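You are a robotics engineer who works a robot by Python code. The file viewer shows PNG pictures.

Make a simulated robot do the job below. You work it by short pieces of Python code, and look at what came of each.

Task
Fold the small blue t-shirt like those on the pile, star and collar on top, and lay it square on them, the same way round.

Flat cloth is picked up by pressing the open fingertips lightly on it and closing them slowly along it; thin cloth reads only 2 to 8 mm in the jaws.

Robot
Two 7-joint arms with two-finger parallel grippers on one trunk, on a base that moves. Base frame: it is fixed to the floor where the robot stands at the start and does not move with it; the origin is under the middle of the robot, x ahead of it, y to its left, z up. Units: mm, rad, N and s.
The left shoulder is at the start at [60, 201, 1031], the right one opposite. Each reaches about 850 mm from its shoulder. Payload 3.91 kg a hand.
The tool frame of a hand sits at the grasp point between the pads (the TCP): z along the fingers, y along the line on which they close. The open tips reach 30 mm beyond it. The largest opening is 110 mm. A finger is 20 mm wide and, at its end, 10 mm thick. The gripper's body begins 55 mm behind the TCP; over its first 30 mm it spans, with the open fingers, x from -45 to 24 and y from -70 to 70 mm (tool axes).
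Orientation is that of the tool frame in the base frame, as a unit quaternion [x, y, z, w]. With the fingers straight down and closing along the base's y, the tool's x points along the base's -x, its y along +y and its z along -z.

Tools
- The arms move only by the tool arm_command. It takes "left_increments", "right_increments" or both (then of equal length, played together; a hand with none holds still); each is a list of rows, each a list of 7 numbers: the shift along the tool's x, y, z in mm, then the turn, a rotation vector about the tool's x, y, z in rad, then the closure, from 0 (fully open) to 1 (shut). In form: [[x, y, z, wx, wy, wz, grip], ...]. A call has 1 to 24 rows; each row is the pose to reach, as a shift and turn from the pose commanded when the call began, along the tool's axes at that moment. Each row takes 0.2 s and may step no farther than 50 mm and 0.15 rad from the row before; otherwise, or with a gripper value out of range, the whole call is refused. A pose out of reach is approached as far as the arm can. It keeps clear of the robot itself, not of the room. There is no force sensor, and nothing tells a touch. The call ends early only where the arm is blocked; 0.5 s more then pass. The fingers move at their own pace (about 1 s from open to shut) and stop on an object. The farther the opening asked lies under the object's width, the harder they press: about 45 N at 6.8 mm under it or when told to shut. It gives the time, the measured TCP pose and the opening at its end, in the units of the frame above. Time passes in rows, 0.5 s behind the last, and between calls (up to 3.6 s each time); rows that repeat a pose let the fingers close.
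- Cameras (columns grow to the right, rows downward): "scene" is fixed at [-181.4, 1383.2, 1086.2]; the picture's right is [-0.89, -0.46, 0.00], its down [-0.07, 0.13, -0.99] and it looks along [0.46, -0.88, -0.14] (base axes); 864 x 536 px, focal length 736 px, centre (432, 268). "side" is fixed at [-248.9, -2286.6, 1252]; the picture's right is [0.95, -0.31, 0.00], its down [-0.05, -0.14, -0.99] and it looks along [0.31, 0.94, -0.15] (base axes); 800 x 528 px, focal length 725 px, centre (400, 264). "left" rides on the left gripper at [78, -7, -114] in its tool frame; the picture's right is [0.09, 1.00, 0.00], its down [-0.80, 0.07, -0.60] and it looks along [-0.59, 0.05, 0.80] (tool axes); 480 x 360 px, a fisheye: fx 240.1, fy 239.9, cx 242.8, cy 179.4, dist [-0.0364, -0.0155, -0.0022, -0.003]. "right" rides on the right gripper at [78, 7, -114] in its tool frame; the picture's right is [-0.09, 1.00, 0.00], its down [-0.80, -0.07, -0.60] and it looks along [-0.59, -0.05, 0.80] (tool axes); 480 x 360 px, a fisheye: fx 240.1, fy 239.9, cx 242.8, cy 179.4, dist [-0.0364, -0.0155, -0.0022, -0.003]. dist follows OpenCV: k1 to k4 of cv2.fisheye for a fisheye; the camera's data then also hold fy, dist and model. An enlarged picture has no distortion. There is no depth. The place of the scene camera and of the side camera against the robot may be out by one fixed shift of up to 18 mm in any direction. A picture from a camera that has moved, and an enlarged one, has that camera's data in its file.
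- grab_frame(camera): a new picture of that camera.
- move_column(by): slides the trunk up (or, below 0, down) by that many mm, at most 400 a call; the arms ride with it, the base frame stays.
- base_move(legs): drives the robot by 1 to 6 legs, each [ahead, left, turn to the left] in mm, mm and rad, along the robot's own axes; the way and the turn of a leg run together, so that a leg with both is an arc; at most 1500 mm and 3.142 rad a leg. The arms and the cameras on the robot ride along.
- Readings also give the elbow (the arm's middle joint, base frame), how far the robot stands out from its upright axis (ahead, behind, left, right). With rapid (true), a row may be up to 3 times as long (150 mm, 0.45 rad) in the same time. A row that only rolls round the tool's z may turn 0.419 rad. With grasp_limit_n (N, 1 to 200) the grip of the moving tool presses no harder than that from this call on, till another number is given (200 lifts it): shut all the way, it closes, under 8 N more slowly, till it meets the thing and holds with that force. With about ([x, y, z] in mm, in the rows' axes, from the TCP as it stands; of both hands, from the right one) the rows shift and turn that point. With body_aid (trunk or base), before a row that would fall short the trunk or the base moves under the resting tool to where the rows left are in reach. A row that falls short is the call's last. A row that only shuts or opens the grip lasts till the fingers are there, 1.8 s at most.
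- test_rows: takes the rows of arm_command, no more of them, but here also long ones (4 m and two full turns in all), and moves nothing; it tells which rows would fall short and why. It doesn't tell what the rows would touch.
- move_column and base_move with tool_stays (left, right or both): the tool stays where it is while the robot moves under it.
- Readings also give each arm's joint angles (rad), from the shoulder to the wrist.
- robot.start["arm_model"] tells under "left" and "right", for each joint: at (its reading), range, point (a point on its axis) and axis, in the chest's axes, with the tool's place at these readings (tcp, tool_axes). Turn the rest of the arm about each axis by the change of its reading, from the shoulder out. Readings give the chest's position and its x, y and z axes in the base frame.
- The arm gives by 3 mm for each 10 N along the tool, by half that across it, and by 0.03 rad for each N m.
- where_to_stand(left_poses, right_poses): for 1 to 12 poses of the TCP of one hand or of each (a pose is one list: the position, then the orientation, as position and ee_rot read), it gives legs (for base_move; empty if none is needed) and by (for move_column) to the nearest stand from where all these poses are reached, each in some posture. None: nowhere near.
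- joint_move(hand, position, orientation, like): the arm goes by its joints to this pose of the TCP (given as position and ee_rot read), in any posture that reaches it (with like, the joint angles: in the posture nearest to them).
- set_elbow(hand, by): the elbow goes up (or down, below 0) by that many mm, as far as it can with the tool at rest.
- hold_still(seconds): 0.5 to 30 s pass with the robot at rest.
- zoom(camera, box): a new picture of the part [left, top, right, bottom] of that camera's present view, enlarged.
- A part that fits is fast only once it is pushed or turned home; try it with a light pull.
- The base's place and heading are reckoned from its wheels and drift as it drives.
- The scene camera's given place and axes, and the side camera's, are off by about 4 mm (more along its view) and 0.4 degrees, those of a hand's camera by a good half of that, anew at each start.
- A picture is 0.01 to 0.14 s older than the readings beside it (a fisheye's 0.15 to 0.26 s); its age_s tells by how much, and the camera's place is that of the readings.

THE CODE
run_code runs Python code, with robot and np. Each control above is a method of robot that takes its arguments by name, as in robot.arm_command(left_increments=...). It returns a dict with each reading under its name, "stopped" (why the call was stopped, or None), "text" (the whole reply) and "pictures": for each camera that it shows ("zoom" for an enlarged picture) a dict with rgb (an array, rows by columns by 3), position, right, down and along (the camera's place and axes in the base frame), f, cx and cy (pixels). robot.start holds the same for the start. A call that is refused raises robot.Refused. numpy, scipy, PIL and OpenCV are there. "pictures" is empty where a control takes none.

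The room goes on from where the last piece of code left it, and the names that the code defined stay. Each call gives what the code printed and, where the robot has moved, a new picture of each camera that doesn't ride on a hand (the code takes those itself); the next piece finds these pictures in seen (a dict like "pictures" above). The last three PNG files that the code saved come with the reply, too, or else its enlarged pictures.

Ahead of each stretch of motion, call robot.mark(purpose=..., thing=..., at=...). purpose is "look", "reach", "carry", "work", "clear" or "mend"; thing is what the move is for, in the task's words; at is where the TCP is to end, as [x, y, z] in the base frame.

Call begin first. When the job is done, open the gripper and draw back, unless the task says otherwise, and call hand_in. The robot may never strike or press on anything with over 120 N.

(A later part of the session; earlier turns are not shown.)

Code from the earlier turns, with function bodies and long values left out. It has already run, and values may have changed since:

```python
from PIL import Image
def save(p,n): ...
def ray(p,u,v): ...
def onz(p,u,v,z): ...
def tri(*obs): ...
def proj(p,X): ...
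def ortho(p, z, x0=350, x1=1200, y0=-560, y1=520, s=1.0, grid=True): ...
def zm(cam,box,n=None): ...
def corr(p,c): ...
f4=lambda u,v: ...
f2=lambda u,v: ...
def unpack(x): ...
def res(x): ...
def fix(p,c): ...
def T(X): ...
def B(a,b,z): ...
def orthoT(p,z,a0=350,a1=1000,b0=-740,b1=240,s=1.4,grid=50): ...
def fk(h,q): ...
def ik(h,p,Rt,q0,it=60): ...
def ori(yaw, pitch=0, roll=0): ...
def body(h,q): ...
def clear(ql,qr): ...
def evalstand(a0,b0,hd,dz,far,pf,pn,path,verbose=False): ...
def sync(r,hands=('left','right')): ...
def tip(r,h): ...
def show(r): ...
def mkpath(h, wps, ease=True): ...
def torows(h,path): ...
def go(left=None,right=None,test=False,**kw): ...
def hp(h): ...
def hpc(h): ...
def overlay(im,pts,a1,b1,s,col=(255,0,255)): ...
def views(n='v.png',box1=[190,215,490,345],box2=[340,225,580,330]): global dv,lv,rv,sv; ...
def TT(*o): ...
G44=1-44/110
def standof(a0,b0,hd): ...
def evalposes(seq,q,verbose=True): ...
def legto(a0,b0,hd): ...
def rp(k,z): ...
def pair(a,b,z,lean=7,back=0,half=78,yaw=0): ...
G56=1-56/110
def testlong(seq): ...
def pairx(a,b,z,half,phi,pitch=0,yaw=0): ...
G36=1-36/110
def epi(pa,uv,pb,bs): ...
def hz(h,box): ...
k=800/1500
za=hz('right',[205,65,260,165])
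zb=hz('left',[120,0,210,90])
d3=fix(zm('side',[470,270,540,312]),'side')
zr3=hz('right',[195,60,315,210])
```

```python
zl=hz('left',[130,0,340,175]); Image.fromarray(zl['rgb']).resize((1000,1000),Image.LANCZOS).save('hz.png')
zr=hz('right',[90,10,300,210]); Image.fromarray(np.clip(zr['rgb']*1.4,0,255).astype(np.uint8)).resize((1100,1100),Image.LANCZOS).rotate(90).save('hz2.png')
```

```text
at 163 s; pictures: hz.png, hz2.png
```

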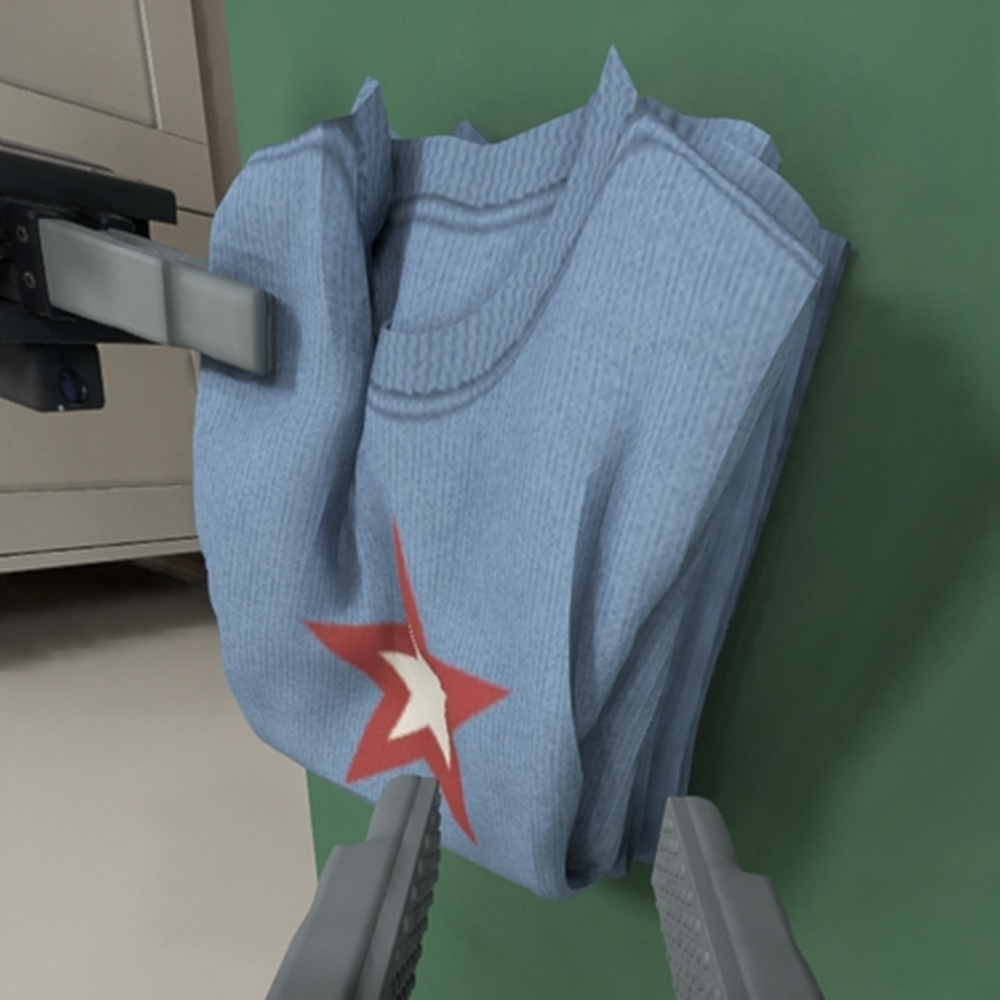

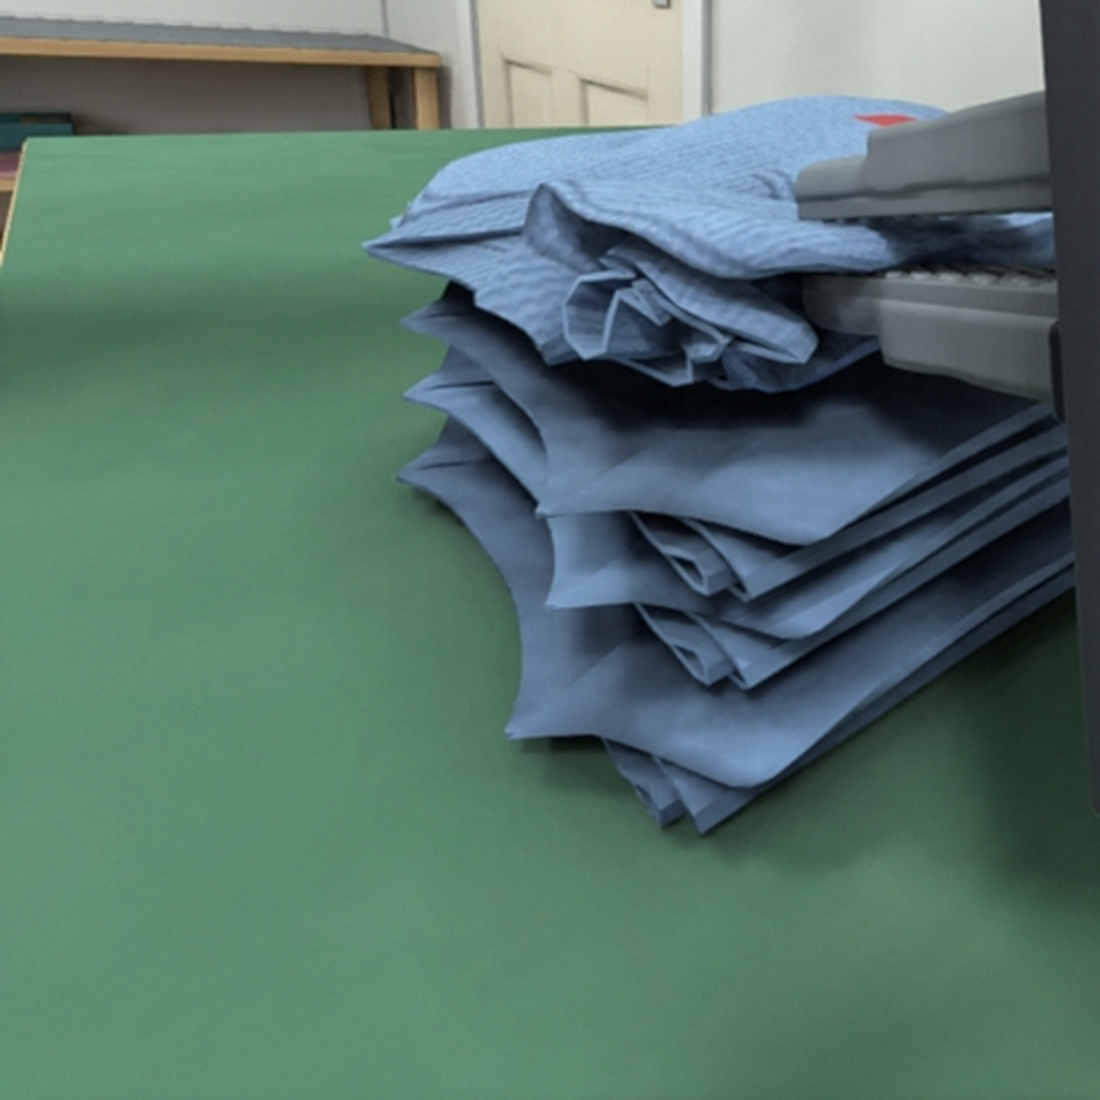

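```python
robot.mark(purpose='work',thing='small blue t-shirt',at=(B(553,-559,891)-ori(-3,0,52)[:,2]*30).round().tolist())
r=go(right=[(5,[553,-570,884],(-3,0,68),1.0),(10,[553,-559,891],(-3,0,52),G36),(11,[553,-559,891],(-3,0,52),G36)])
def look():
    global zl,zr
    views(box1=[345,205,485,285], box2=[435,245,575,330])
    zl=hz('left',[130,0,340,175]); zr=hz('right',[120,10,330,210])
    Image.fromarray(np.hstack([zl['rgb'],np.rot90(zr['rgb'])])).resize((1920,960),Image.LANCZOS).save('hz.png')
look()
```

```text
t 165.1 stopped None chest [236.1, -241.3, 1029.0]
left tipT [ 629.7 -384.6  975.7] err [-0.2 -1.6  0.7] rot err mrad [-1.6  2.6  0.4] w 43.9 q [-0.33, 0.696, 0.093, 1.477, 0.241, 0.881, 0.253] elbowT [ 397.   -83.1 1297.2]
right tipT [ 551. -561.  890.] err [-2.  -2.1 -1.1] rot err mrad [ 2.7 -0.9  1.2] w 36.2 q [1.396, 1.131, 1.447, 1.738, -0.595, 1.227, 0.166] elbowT [ 243.3 -842.4 1060.3]
at 165 s; pictures: scene, side, hands.png, v.png, hz.png
```

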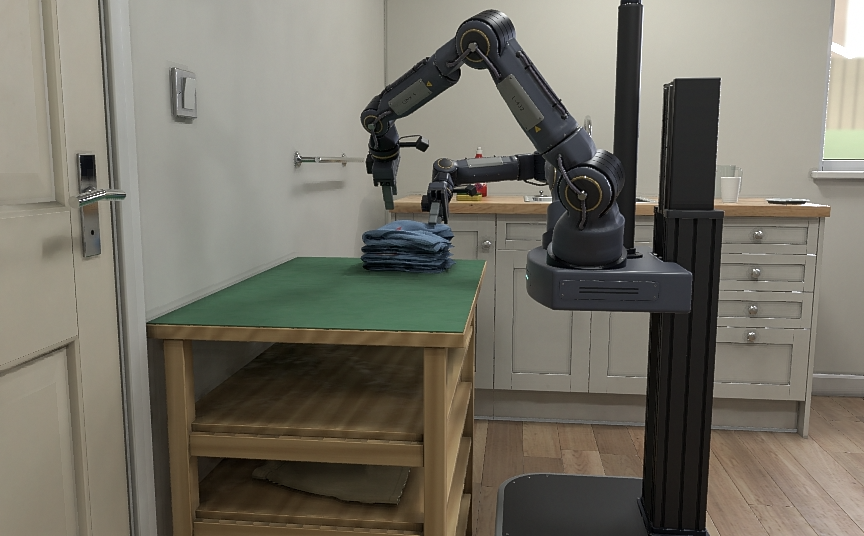

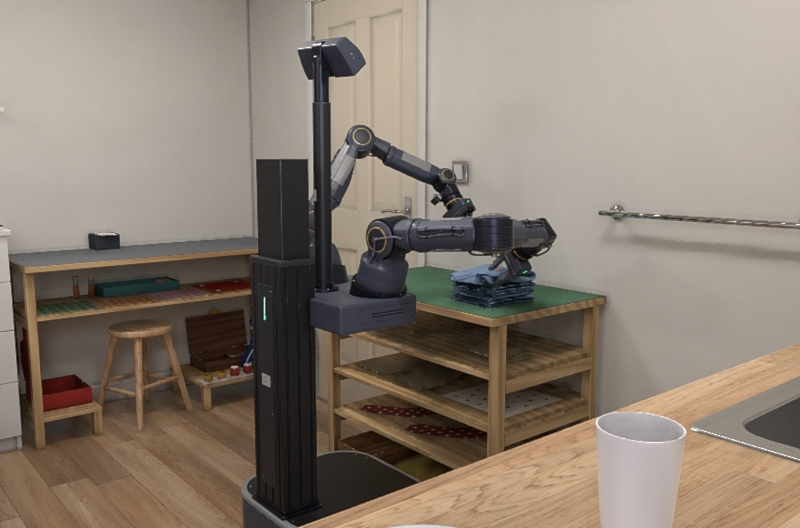

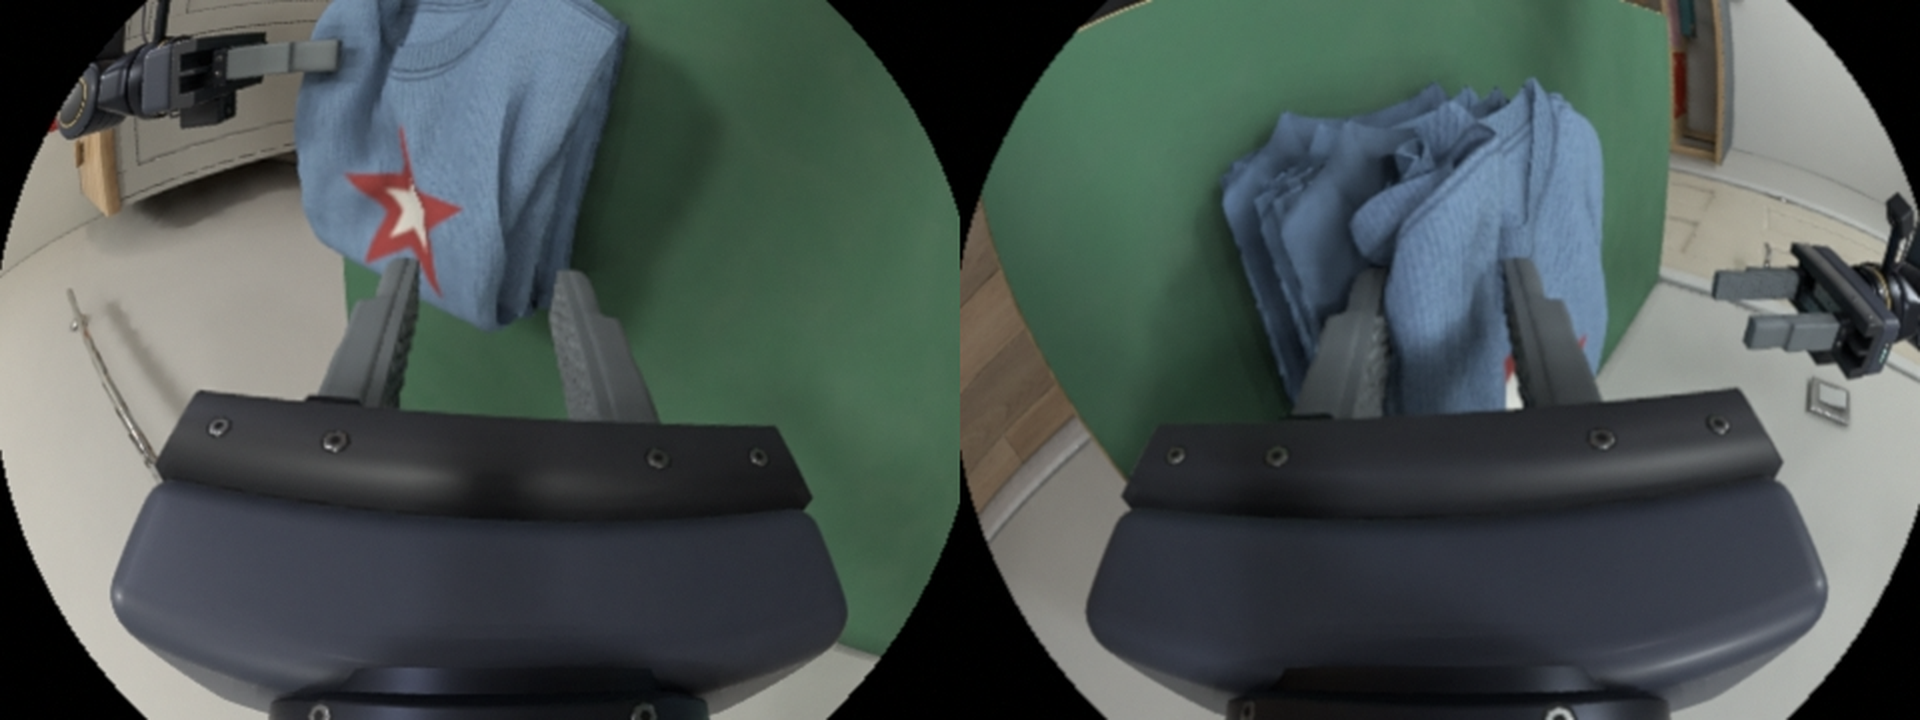

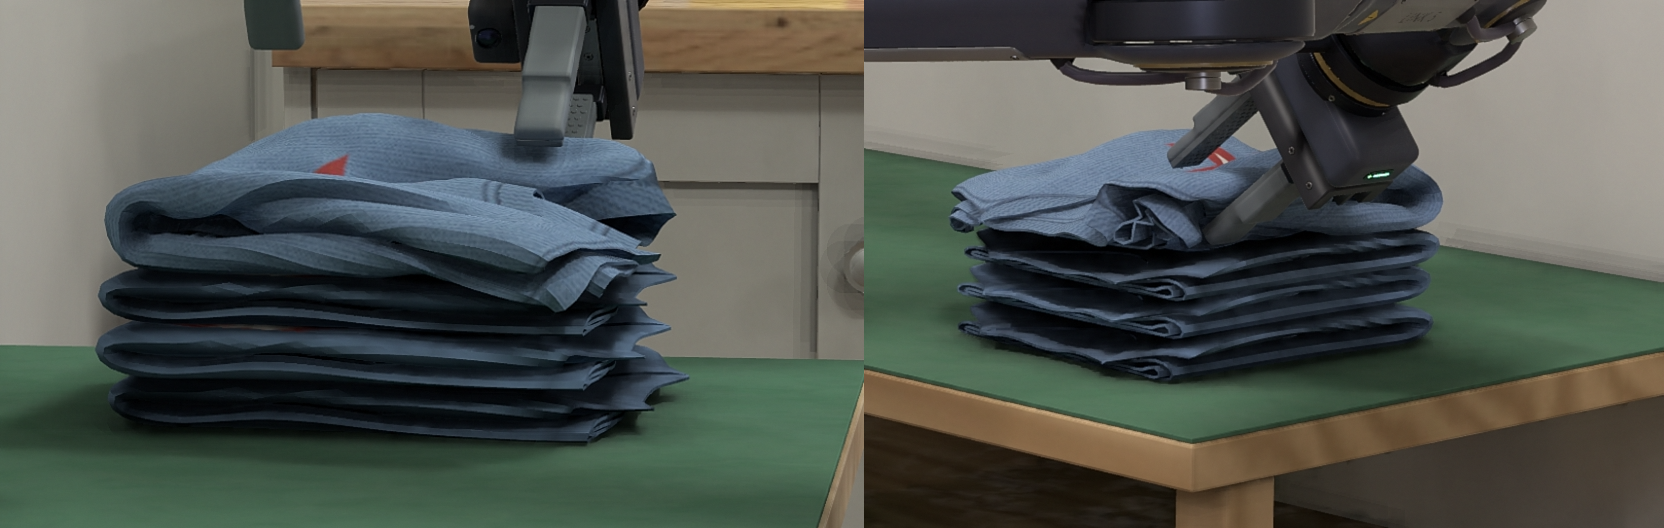

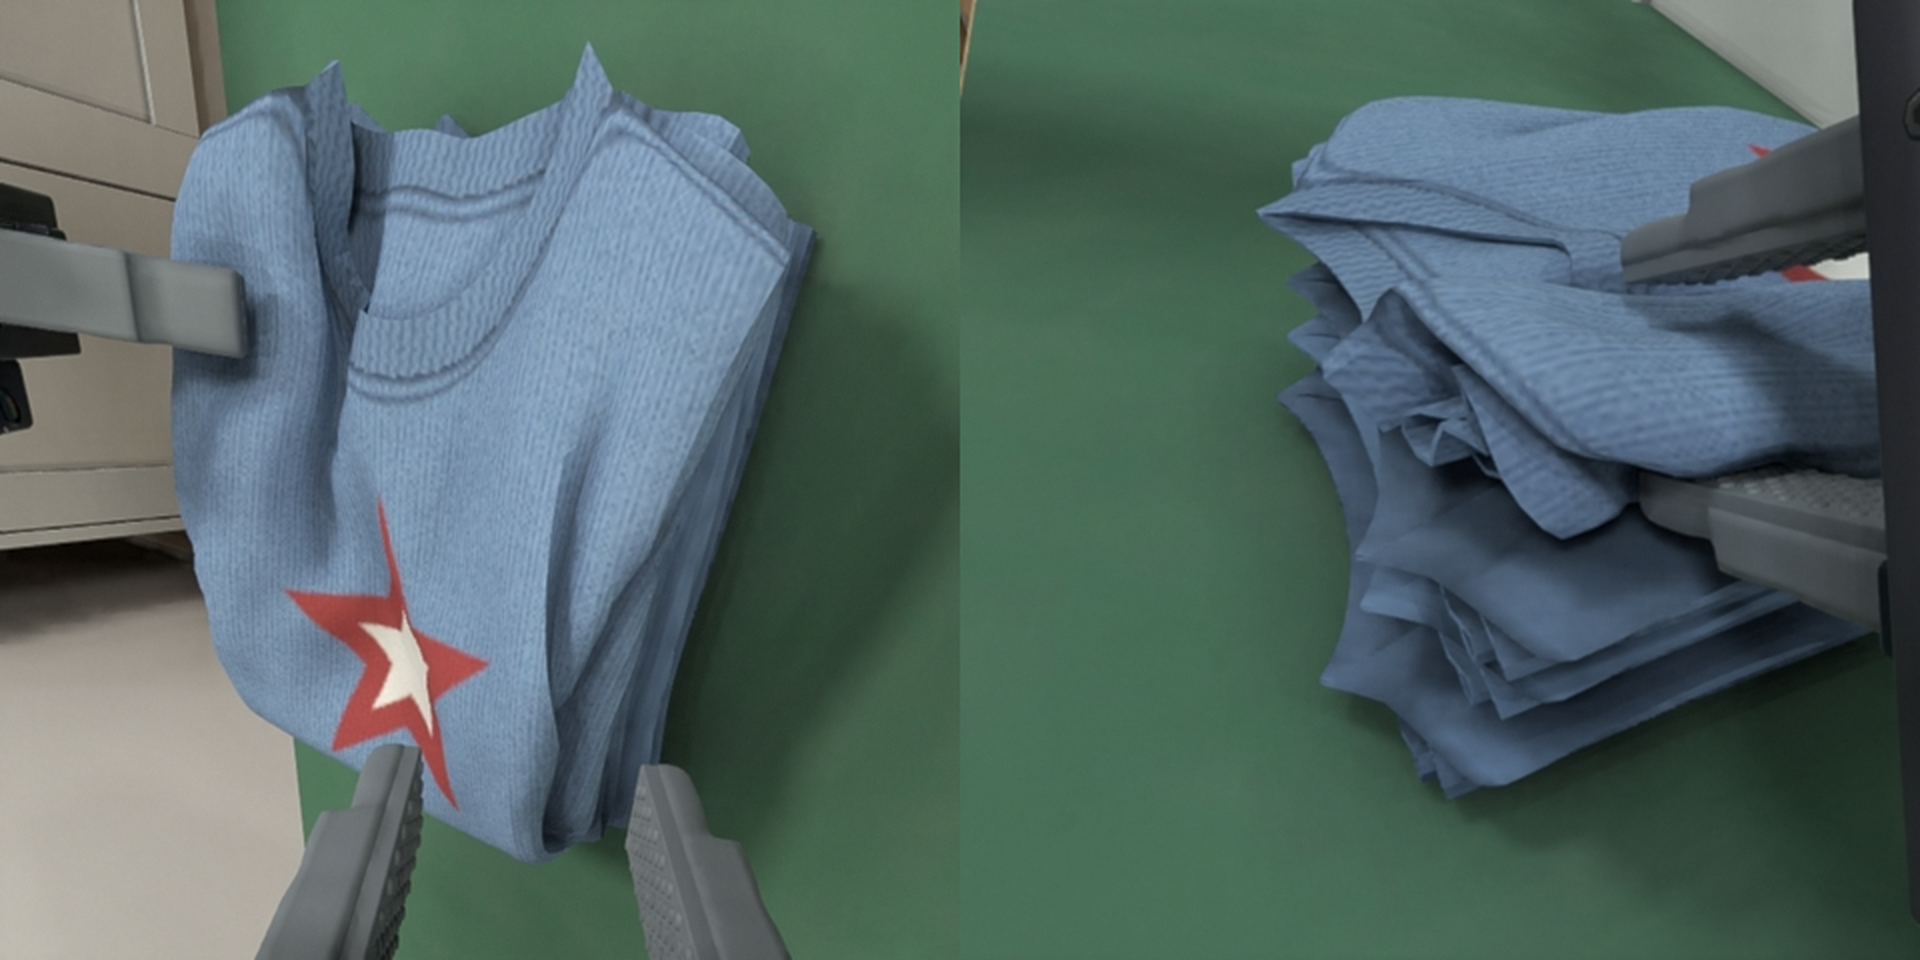

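```python
robot.mark(purpose='clear',thing='small blue t-shirt',at=(B(553,-625,905)-ori(-3,0,48)[:,2]*30).round().tolist())
r=go(right=[(5,[553,-592,891],(-3,0,50),G36),(9,[553,-625,905],(-3,0,48),G36)])
look()
```

```text
t 167.4 stopped None chest [236.2, -241.4, 1031.6]
left tipT [ 629.6 -384.6  975.5] err [-0.3 -1.6  0.5] rot err mrad [-1.6  2.6  0.4] w 43.9 q [-0.326, 0.7, 0.094, 1.482, 0.243, 0.876, 0.248] elbowT [ 394.4  -85.9 1296.5]
right tipT [ 550.4 -626.4  905.4] err [-2.7 -1.5  0.3] rot err mrad [ 5.7 -2.8  1.7] w 36.2 q [1.436, 1.082, 1.473, 1.593, -0.59, 1.393, 0.079] elbowT [ 229.9 -842.1 1078. ]
at 167 s; pictures: scene, side, hands.png, v.png, hz.png
```

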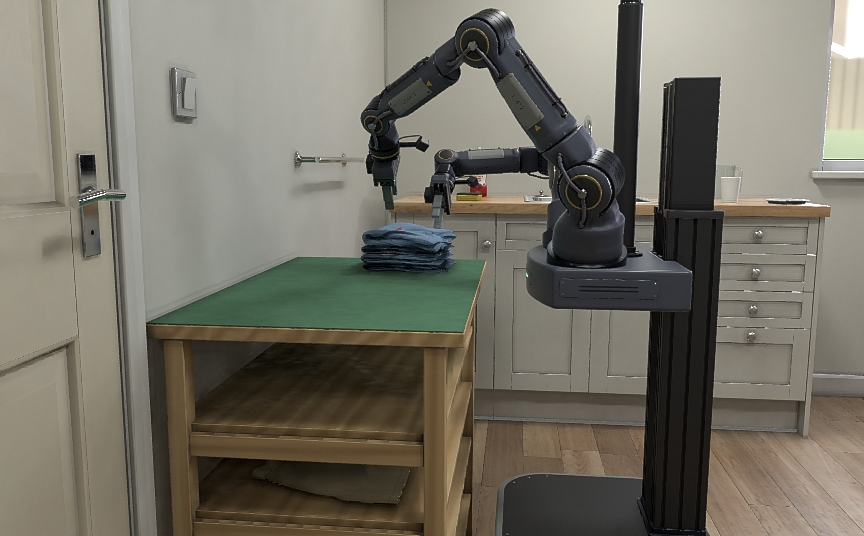

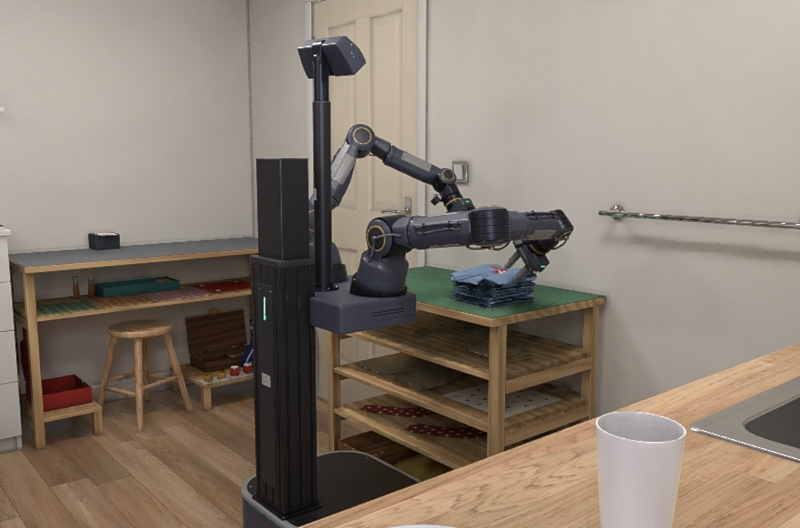

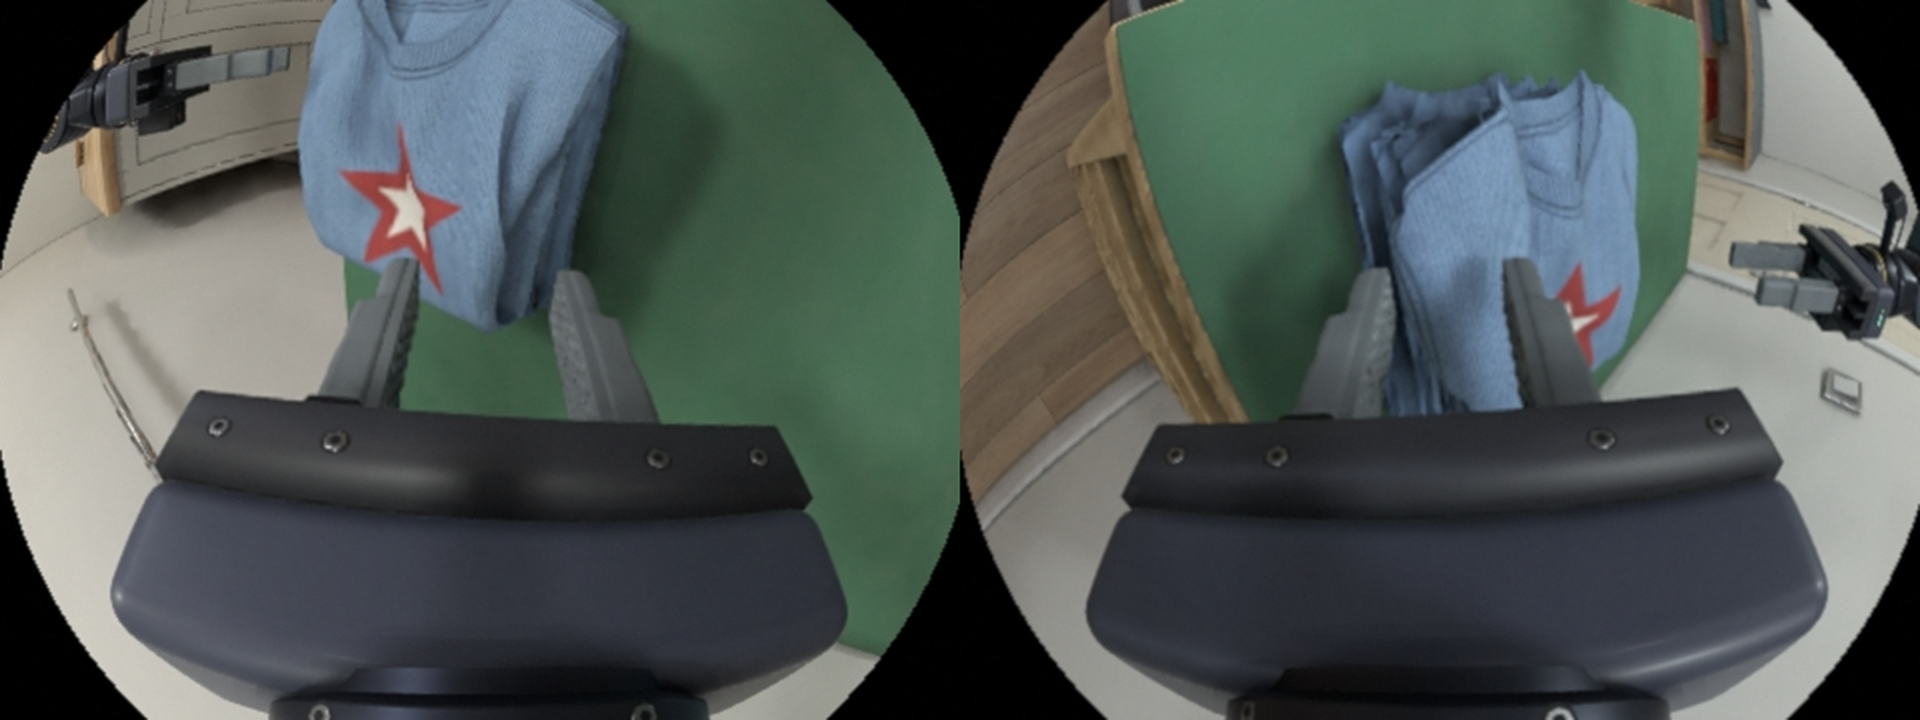

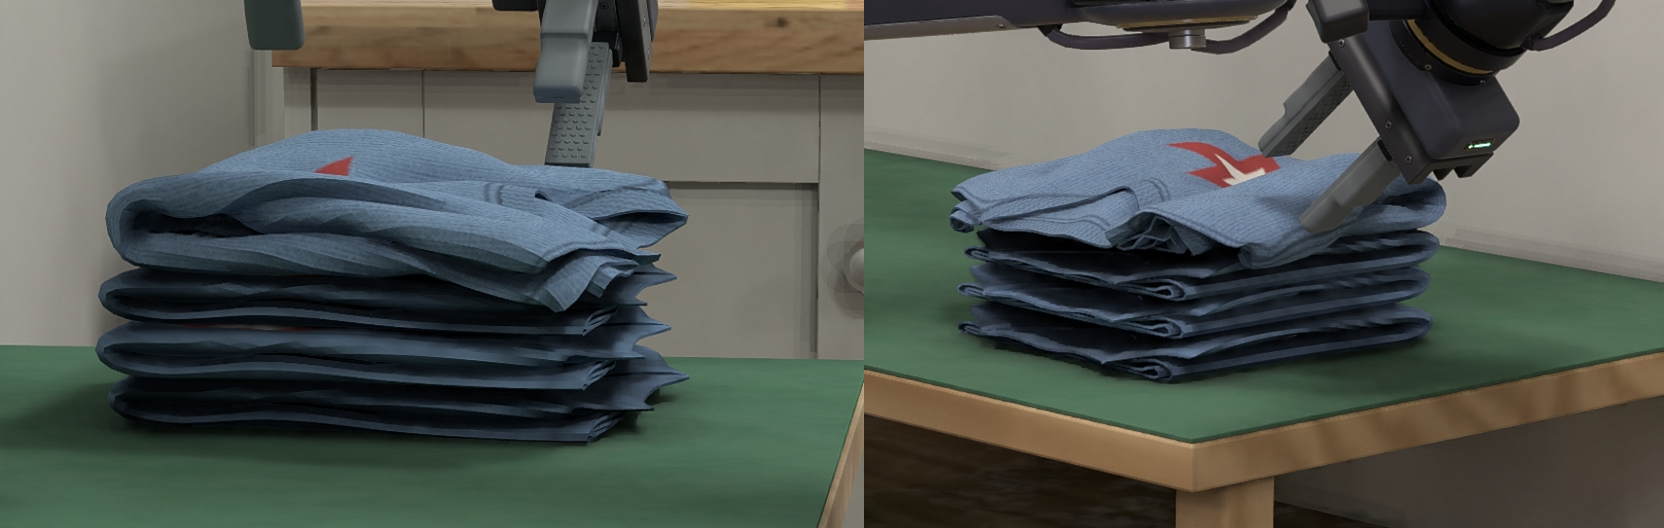

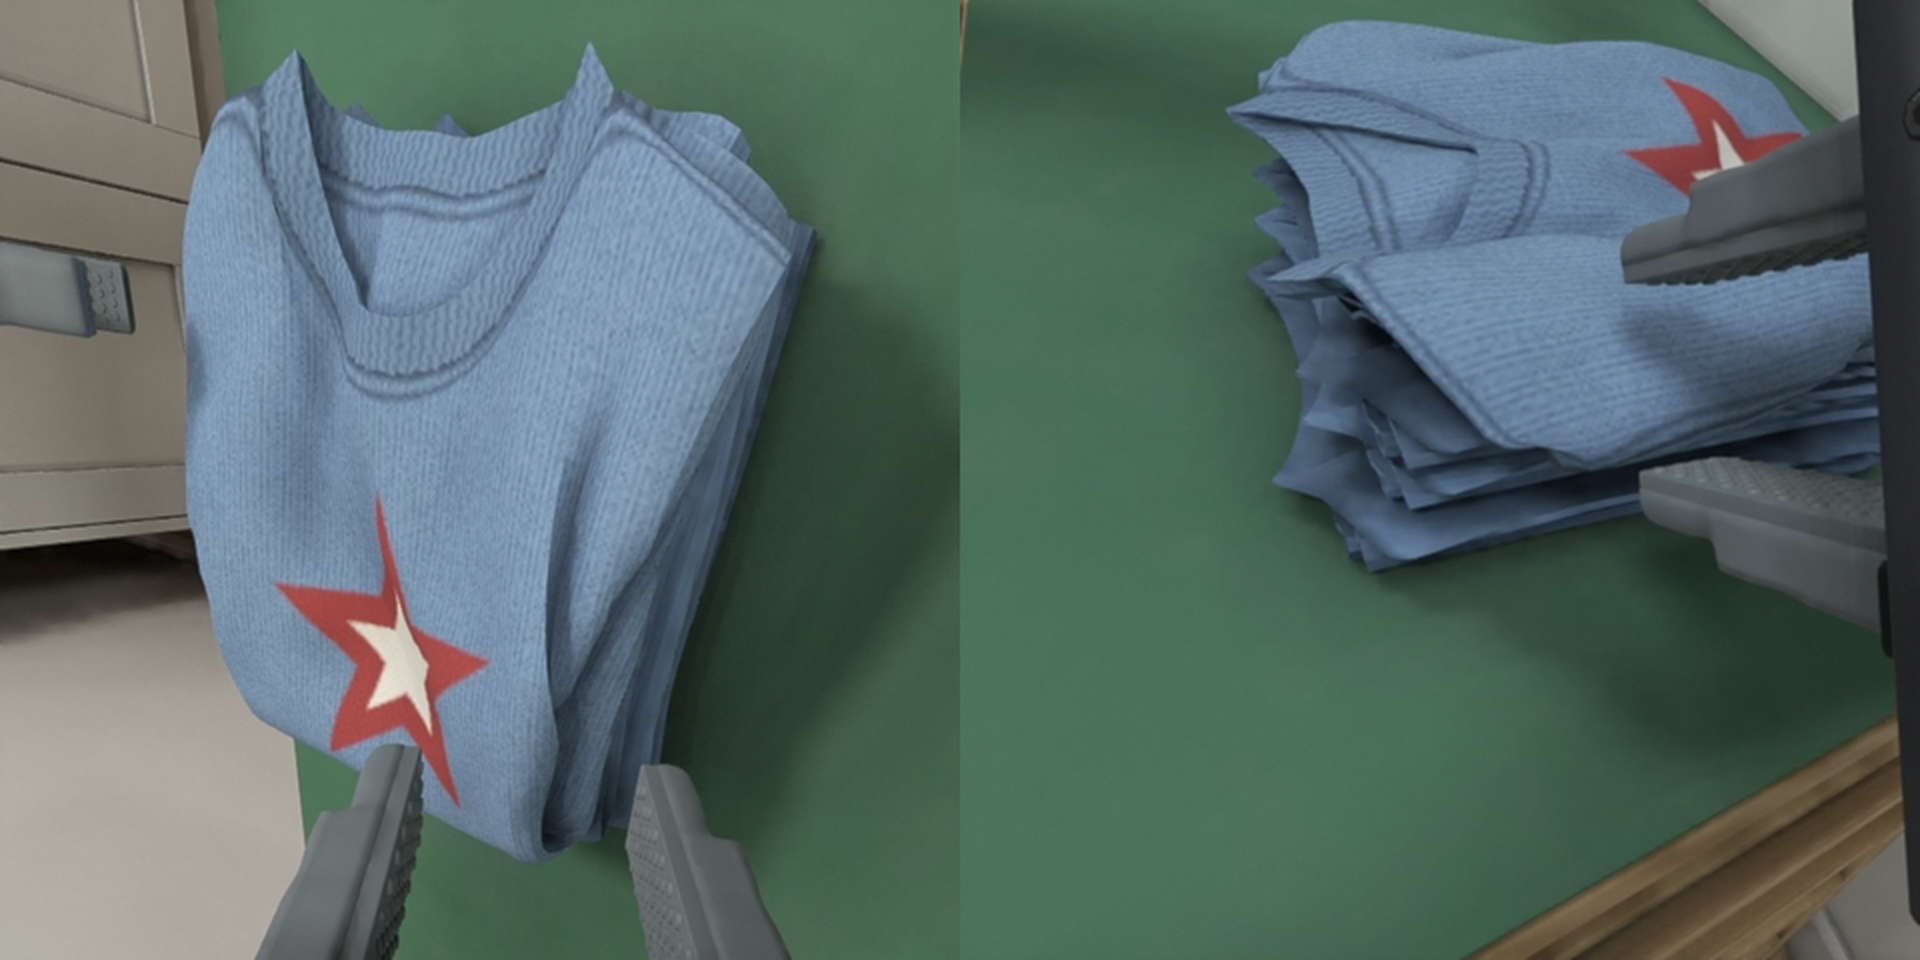

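```python
d2=fix(zm('side',[440,255,545,315]),'side')
Image.fromarray(d2['rgb']).resize((1500,990),Image.LANCZOS).save('d2.png')
zr3=hz('right',[185,50,275,170]);Image.fromarray(np.clip(zr3['rgb']*1.3,0,255).astype(np.uint8)).resize((960,960),Image.LANCZOS).save('hz.png')
def RR(X,Y): return (zr,479.5-Y/2,(X-960)/2)
for n,(X,Y) in dict(C=(1590,470),seam=(1510,445)).items():
    o,d=ray(*RR(X,Y))
    print(n,[T(onz(*RR(X,Y),z)).round() for z in(850,860,870)])
```

```text
C [array([ 552., -603.,  850.]), array([ 547., -611.,  860.]), array([ 541., -619.,  870.])]
seam [array([ 535., -590.,  850.]), array([ 531., -598.,  860.]), array([ 526., -607.,  870.])]
at 167 s; pictures: d2.png, hz.png
```

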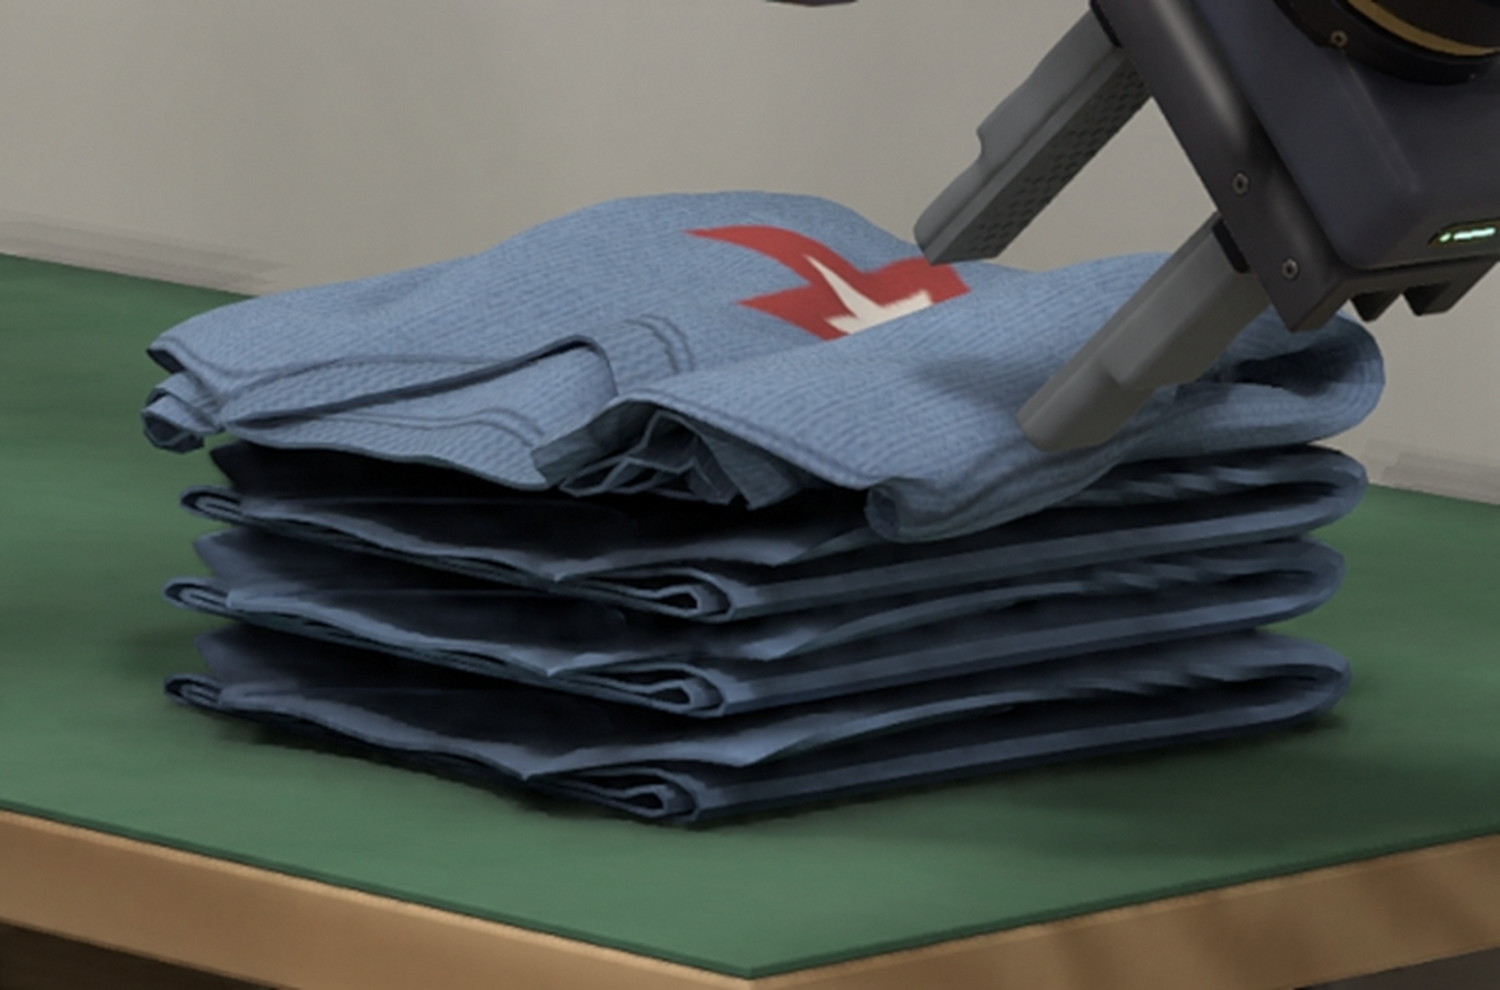

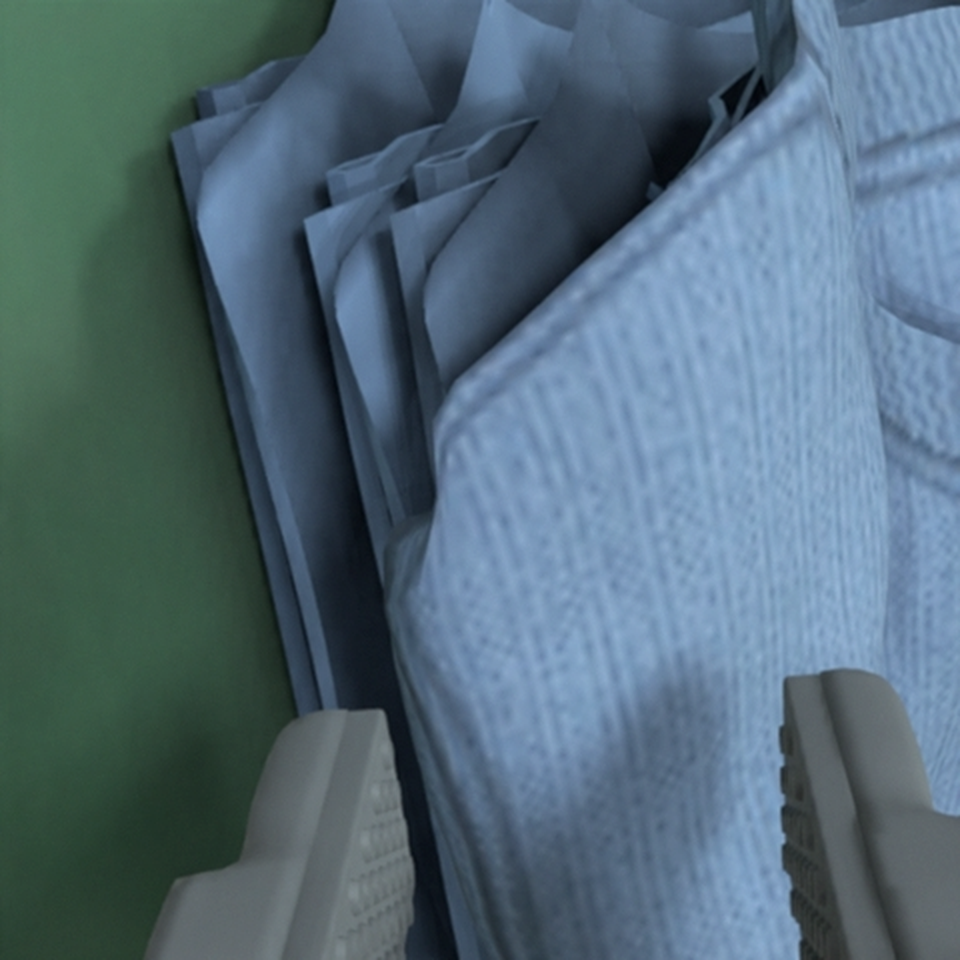

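```python
print('seam bend',TT((zr3,440/2,410/2),(d2,868*k,488*k)))
print('corner low',TT((zr3,388/2,545/2),(d2,885*k,535*k)))
print('pile3 shoulder',TT((zr3,428/2,280/2),(d2,797*k,560*k)),'pile3 hem corner',TT((zr3,393/2,213/2),(d2,733*k,600*k)))
print('pile2 hem corner',TT((zr3,305/2,222/2),(d2,722*k,700*k)),'pile1',TT((zr3,173/2,135/2),(d2,700*k,808*k)))
print('collar tips',TT((zl,296/2,50/2),RR(1277,277)),TT((zl,589/2,41/2),RR(1226,110)))
print('star tips',TT((zl,377/2,491/2),RR(1625,154)),TT((zl,489/2,662/2),RR(1662,77)))
ims=[orthoT(zl,868,460,750,-660,-350,3,25),orthoT(zr,866,460,750,-660,-350,3,25)]
Image.fromarray(np.hstack([np.array(i) for i in ims])).save('o1.png')
```

```text
seam bend (array([ 522.8, -608.1,  872.5]), [0.5, 0.5])
corner low (array([ 538.5, -604.1,  859.1]), [4.5, 4.5])
pile3 shoulder (array([ 515.7, -593.9,  856.7]), [0.6, 0.6]) pile3 hem corner (array([ 509.5, -585.3,  846.4]), [2.3, 2.3])
pile2 hem corner (array([ 512.7, -580.4,  823.9]), [2.7, 2.7]) pile1 (array([ 503.2, -583.1,  802.9]), [2.2, 2.2])
collar tips (array([ 489. , -549.2,  877.4]), [0.7, 0.7]) (array([ 490.6, -453.1,  870.7]), [0.0, 0.0])
star tips (array([ 595. , -507. ,  892.7]), [1.1, 1.1]) (array([ 636.2, -451.3,  899.1]), [0.6, 0.6])
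at 167 s; pictures: o1.png
```

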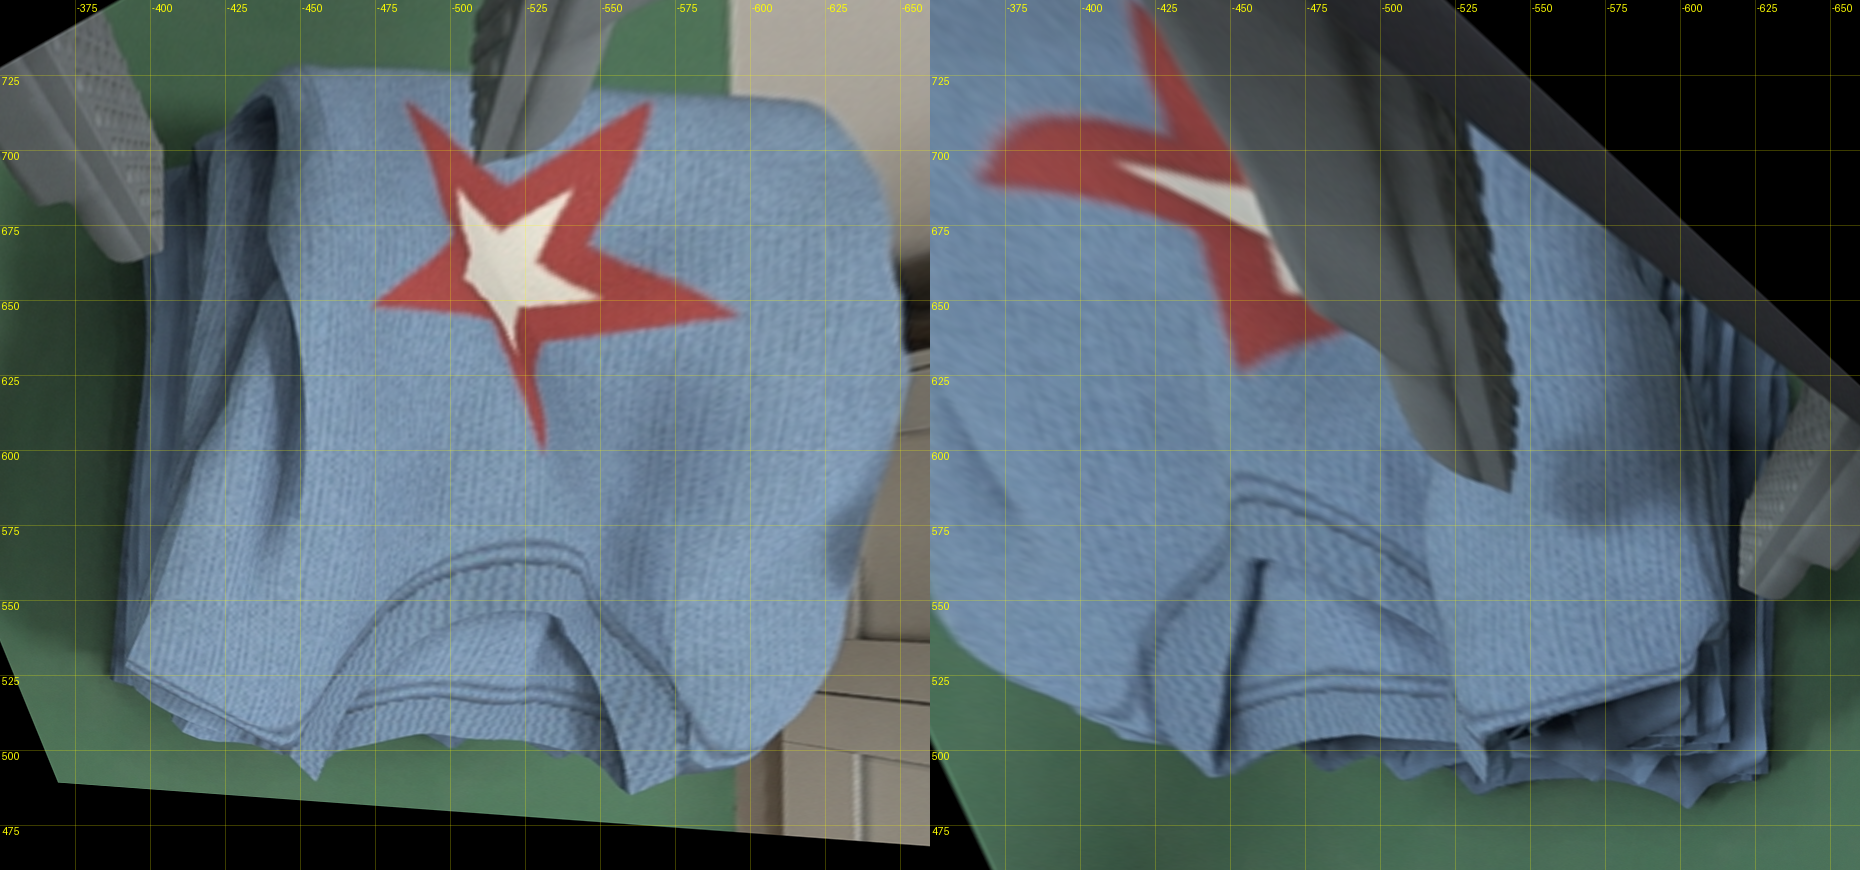

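```python
wp=[(5,[580,-362,930],(-5,0,-52),G44),(11,[541,-372,872],(-10,0,-68),G56)]
go(left=wp+[(15,[541,-408,872],(-10,0,-70),G56),(19,[541,-408,880],(-10,0,-72),1),(24,[541,-447,886],(8,0,-72),1)],test=True)
```

```text
every row is in reach
at 167 s; pictures: scene, side
```

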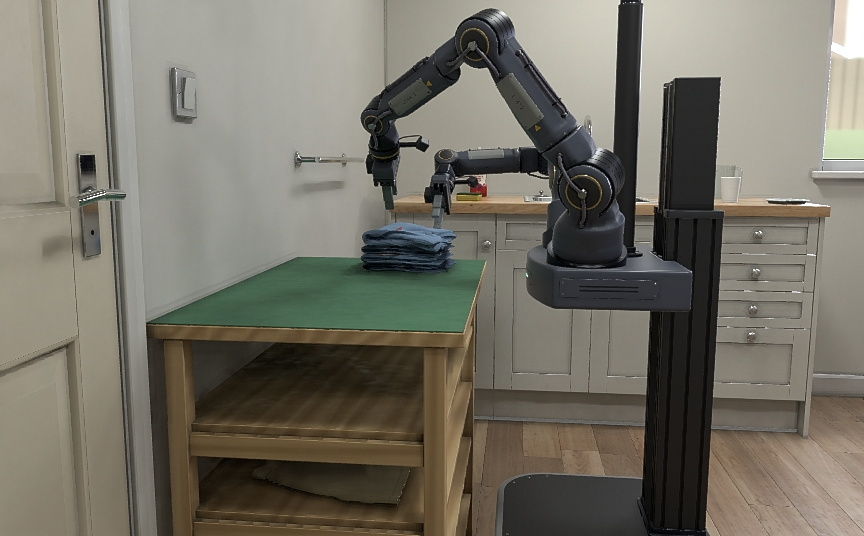

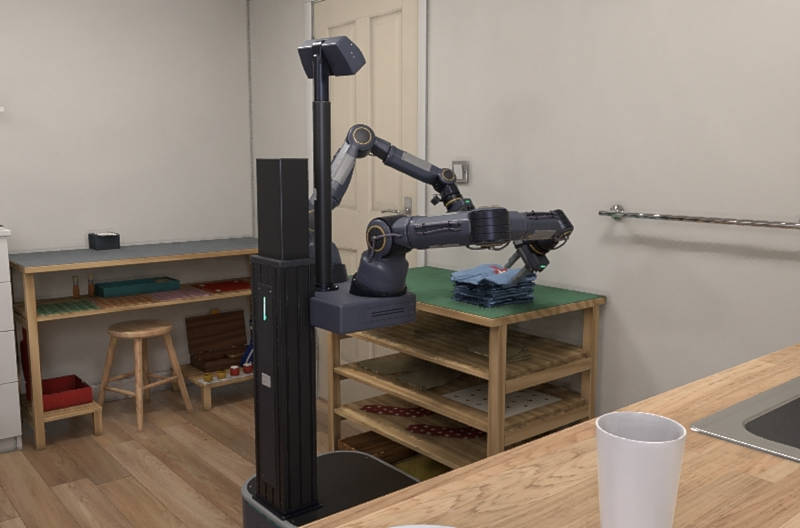

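```python
zl_top=zl; s_top=fix(zm('scene',[355,215,465,280]),'scene')
robot.mark(purpose='reach',thing='small blue t-shirt',at=(B(541,-367,872)-ori(-10,0,-68)[:,2]*30).round().tolist())
r=go(left=[(5,[580,-358,930],(-5,0,-52),G44),(11,[541,-367,872],(-10,0,-68),G56)])
views(box1=[345,205,485,285], box2=[435,245,575,330])
zl3=hz('left',[175,50,315,200]);Image.fromarray(np.clip(zl3['rgb']*1.2,0,255).astype(np.uint8)).resize((960,960),Image.LANCZOS).save('hz.png')
```

```text
t 170.6 stopped None chest [235.5, -241.0, 1030.5]
left tipT [ 541.4 -370.1  872.7] err [ 0.4 -3.1  0.7] rot err mrad [-1.   1.  -0.5] w 56.0 q [0.354, 1.005, 0.536, 1.834, 0.62, 0.681, -0.681] elbowT [ 458.1   45.4 1167.2]
right tipT [ 550.6 -626.2  905.6] err [-2.5 -1.3  0.4] rot err mrad [ 7.4 -1.7 -0.3] w 36.2 q [1.436, 1.082, 1.475, 1.592, -0.59, 1.395, 0.079] elbowT [ 229.6 -840.3 1078.9]
at 171 s; pictures: scene, side, hands.png, v.png, hz.png
```

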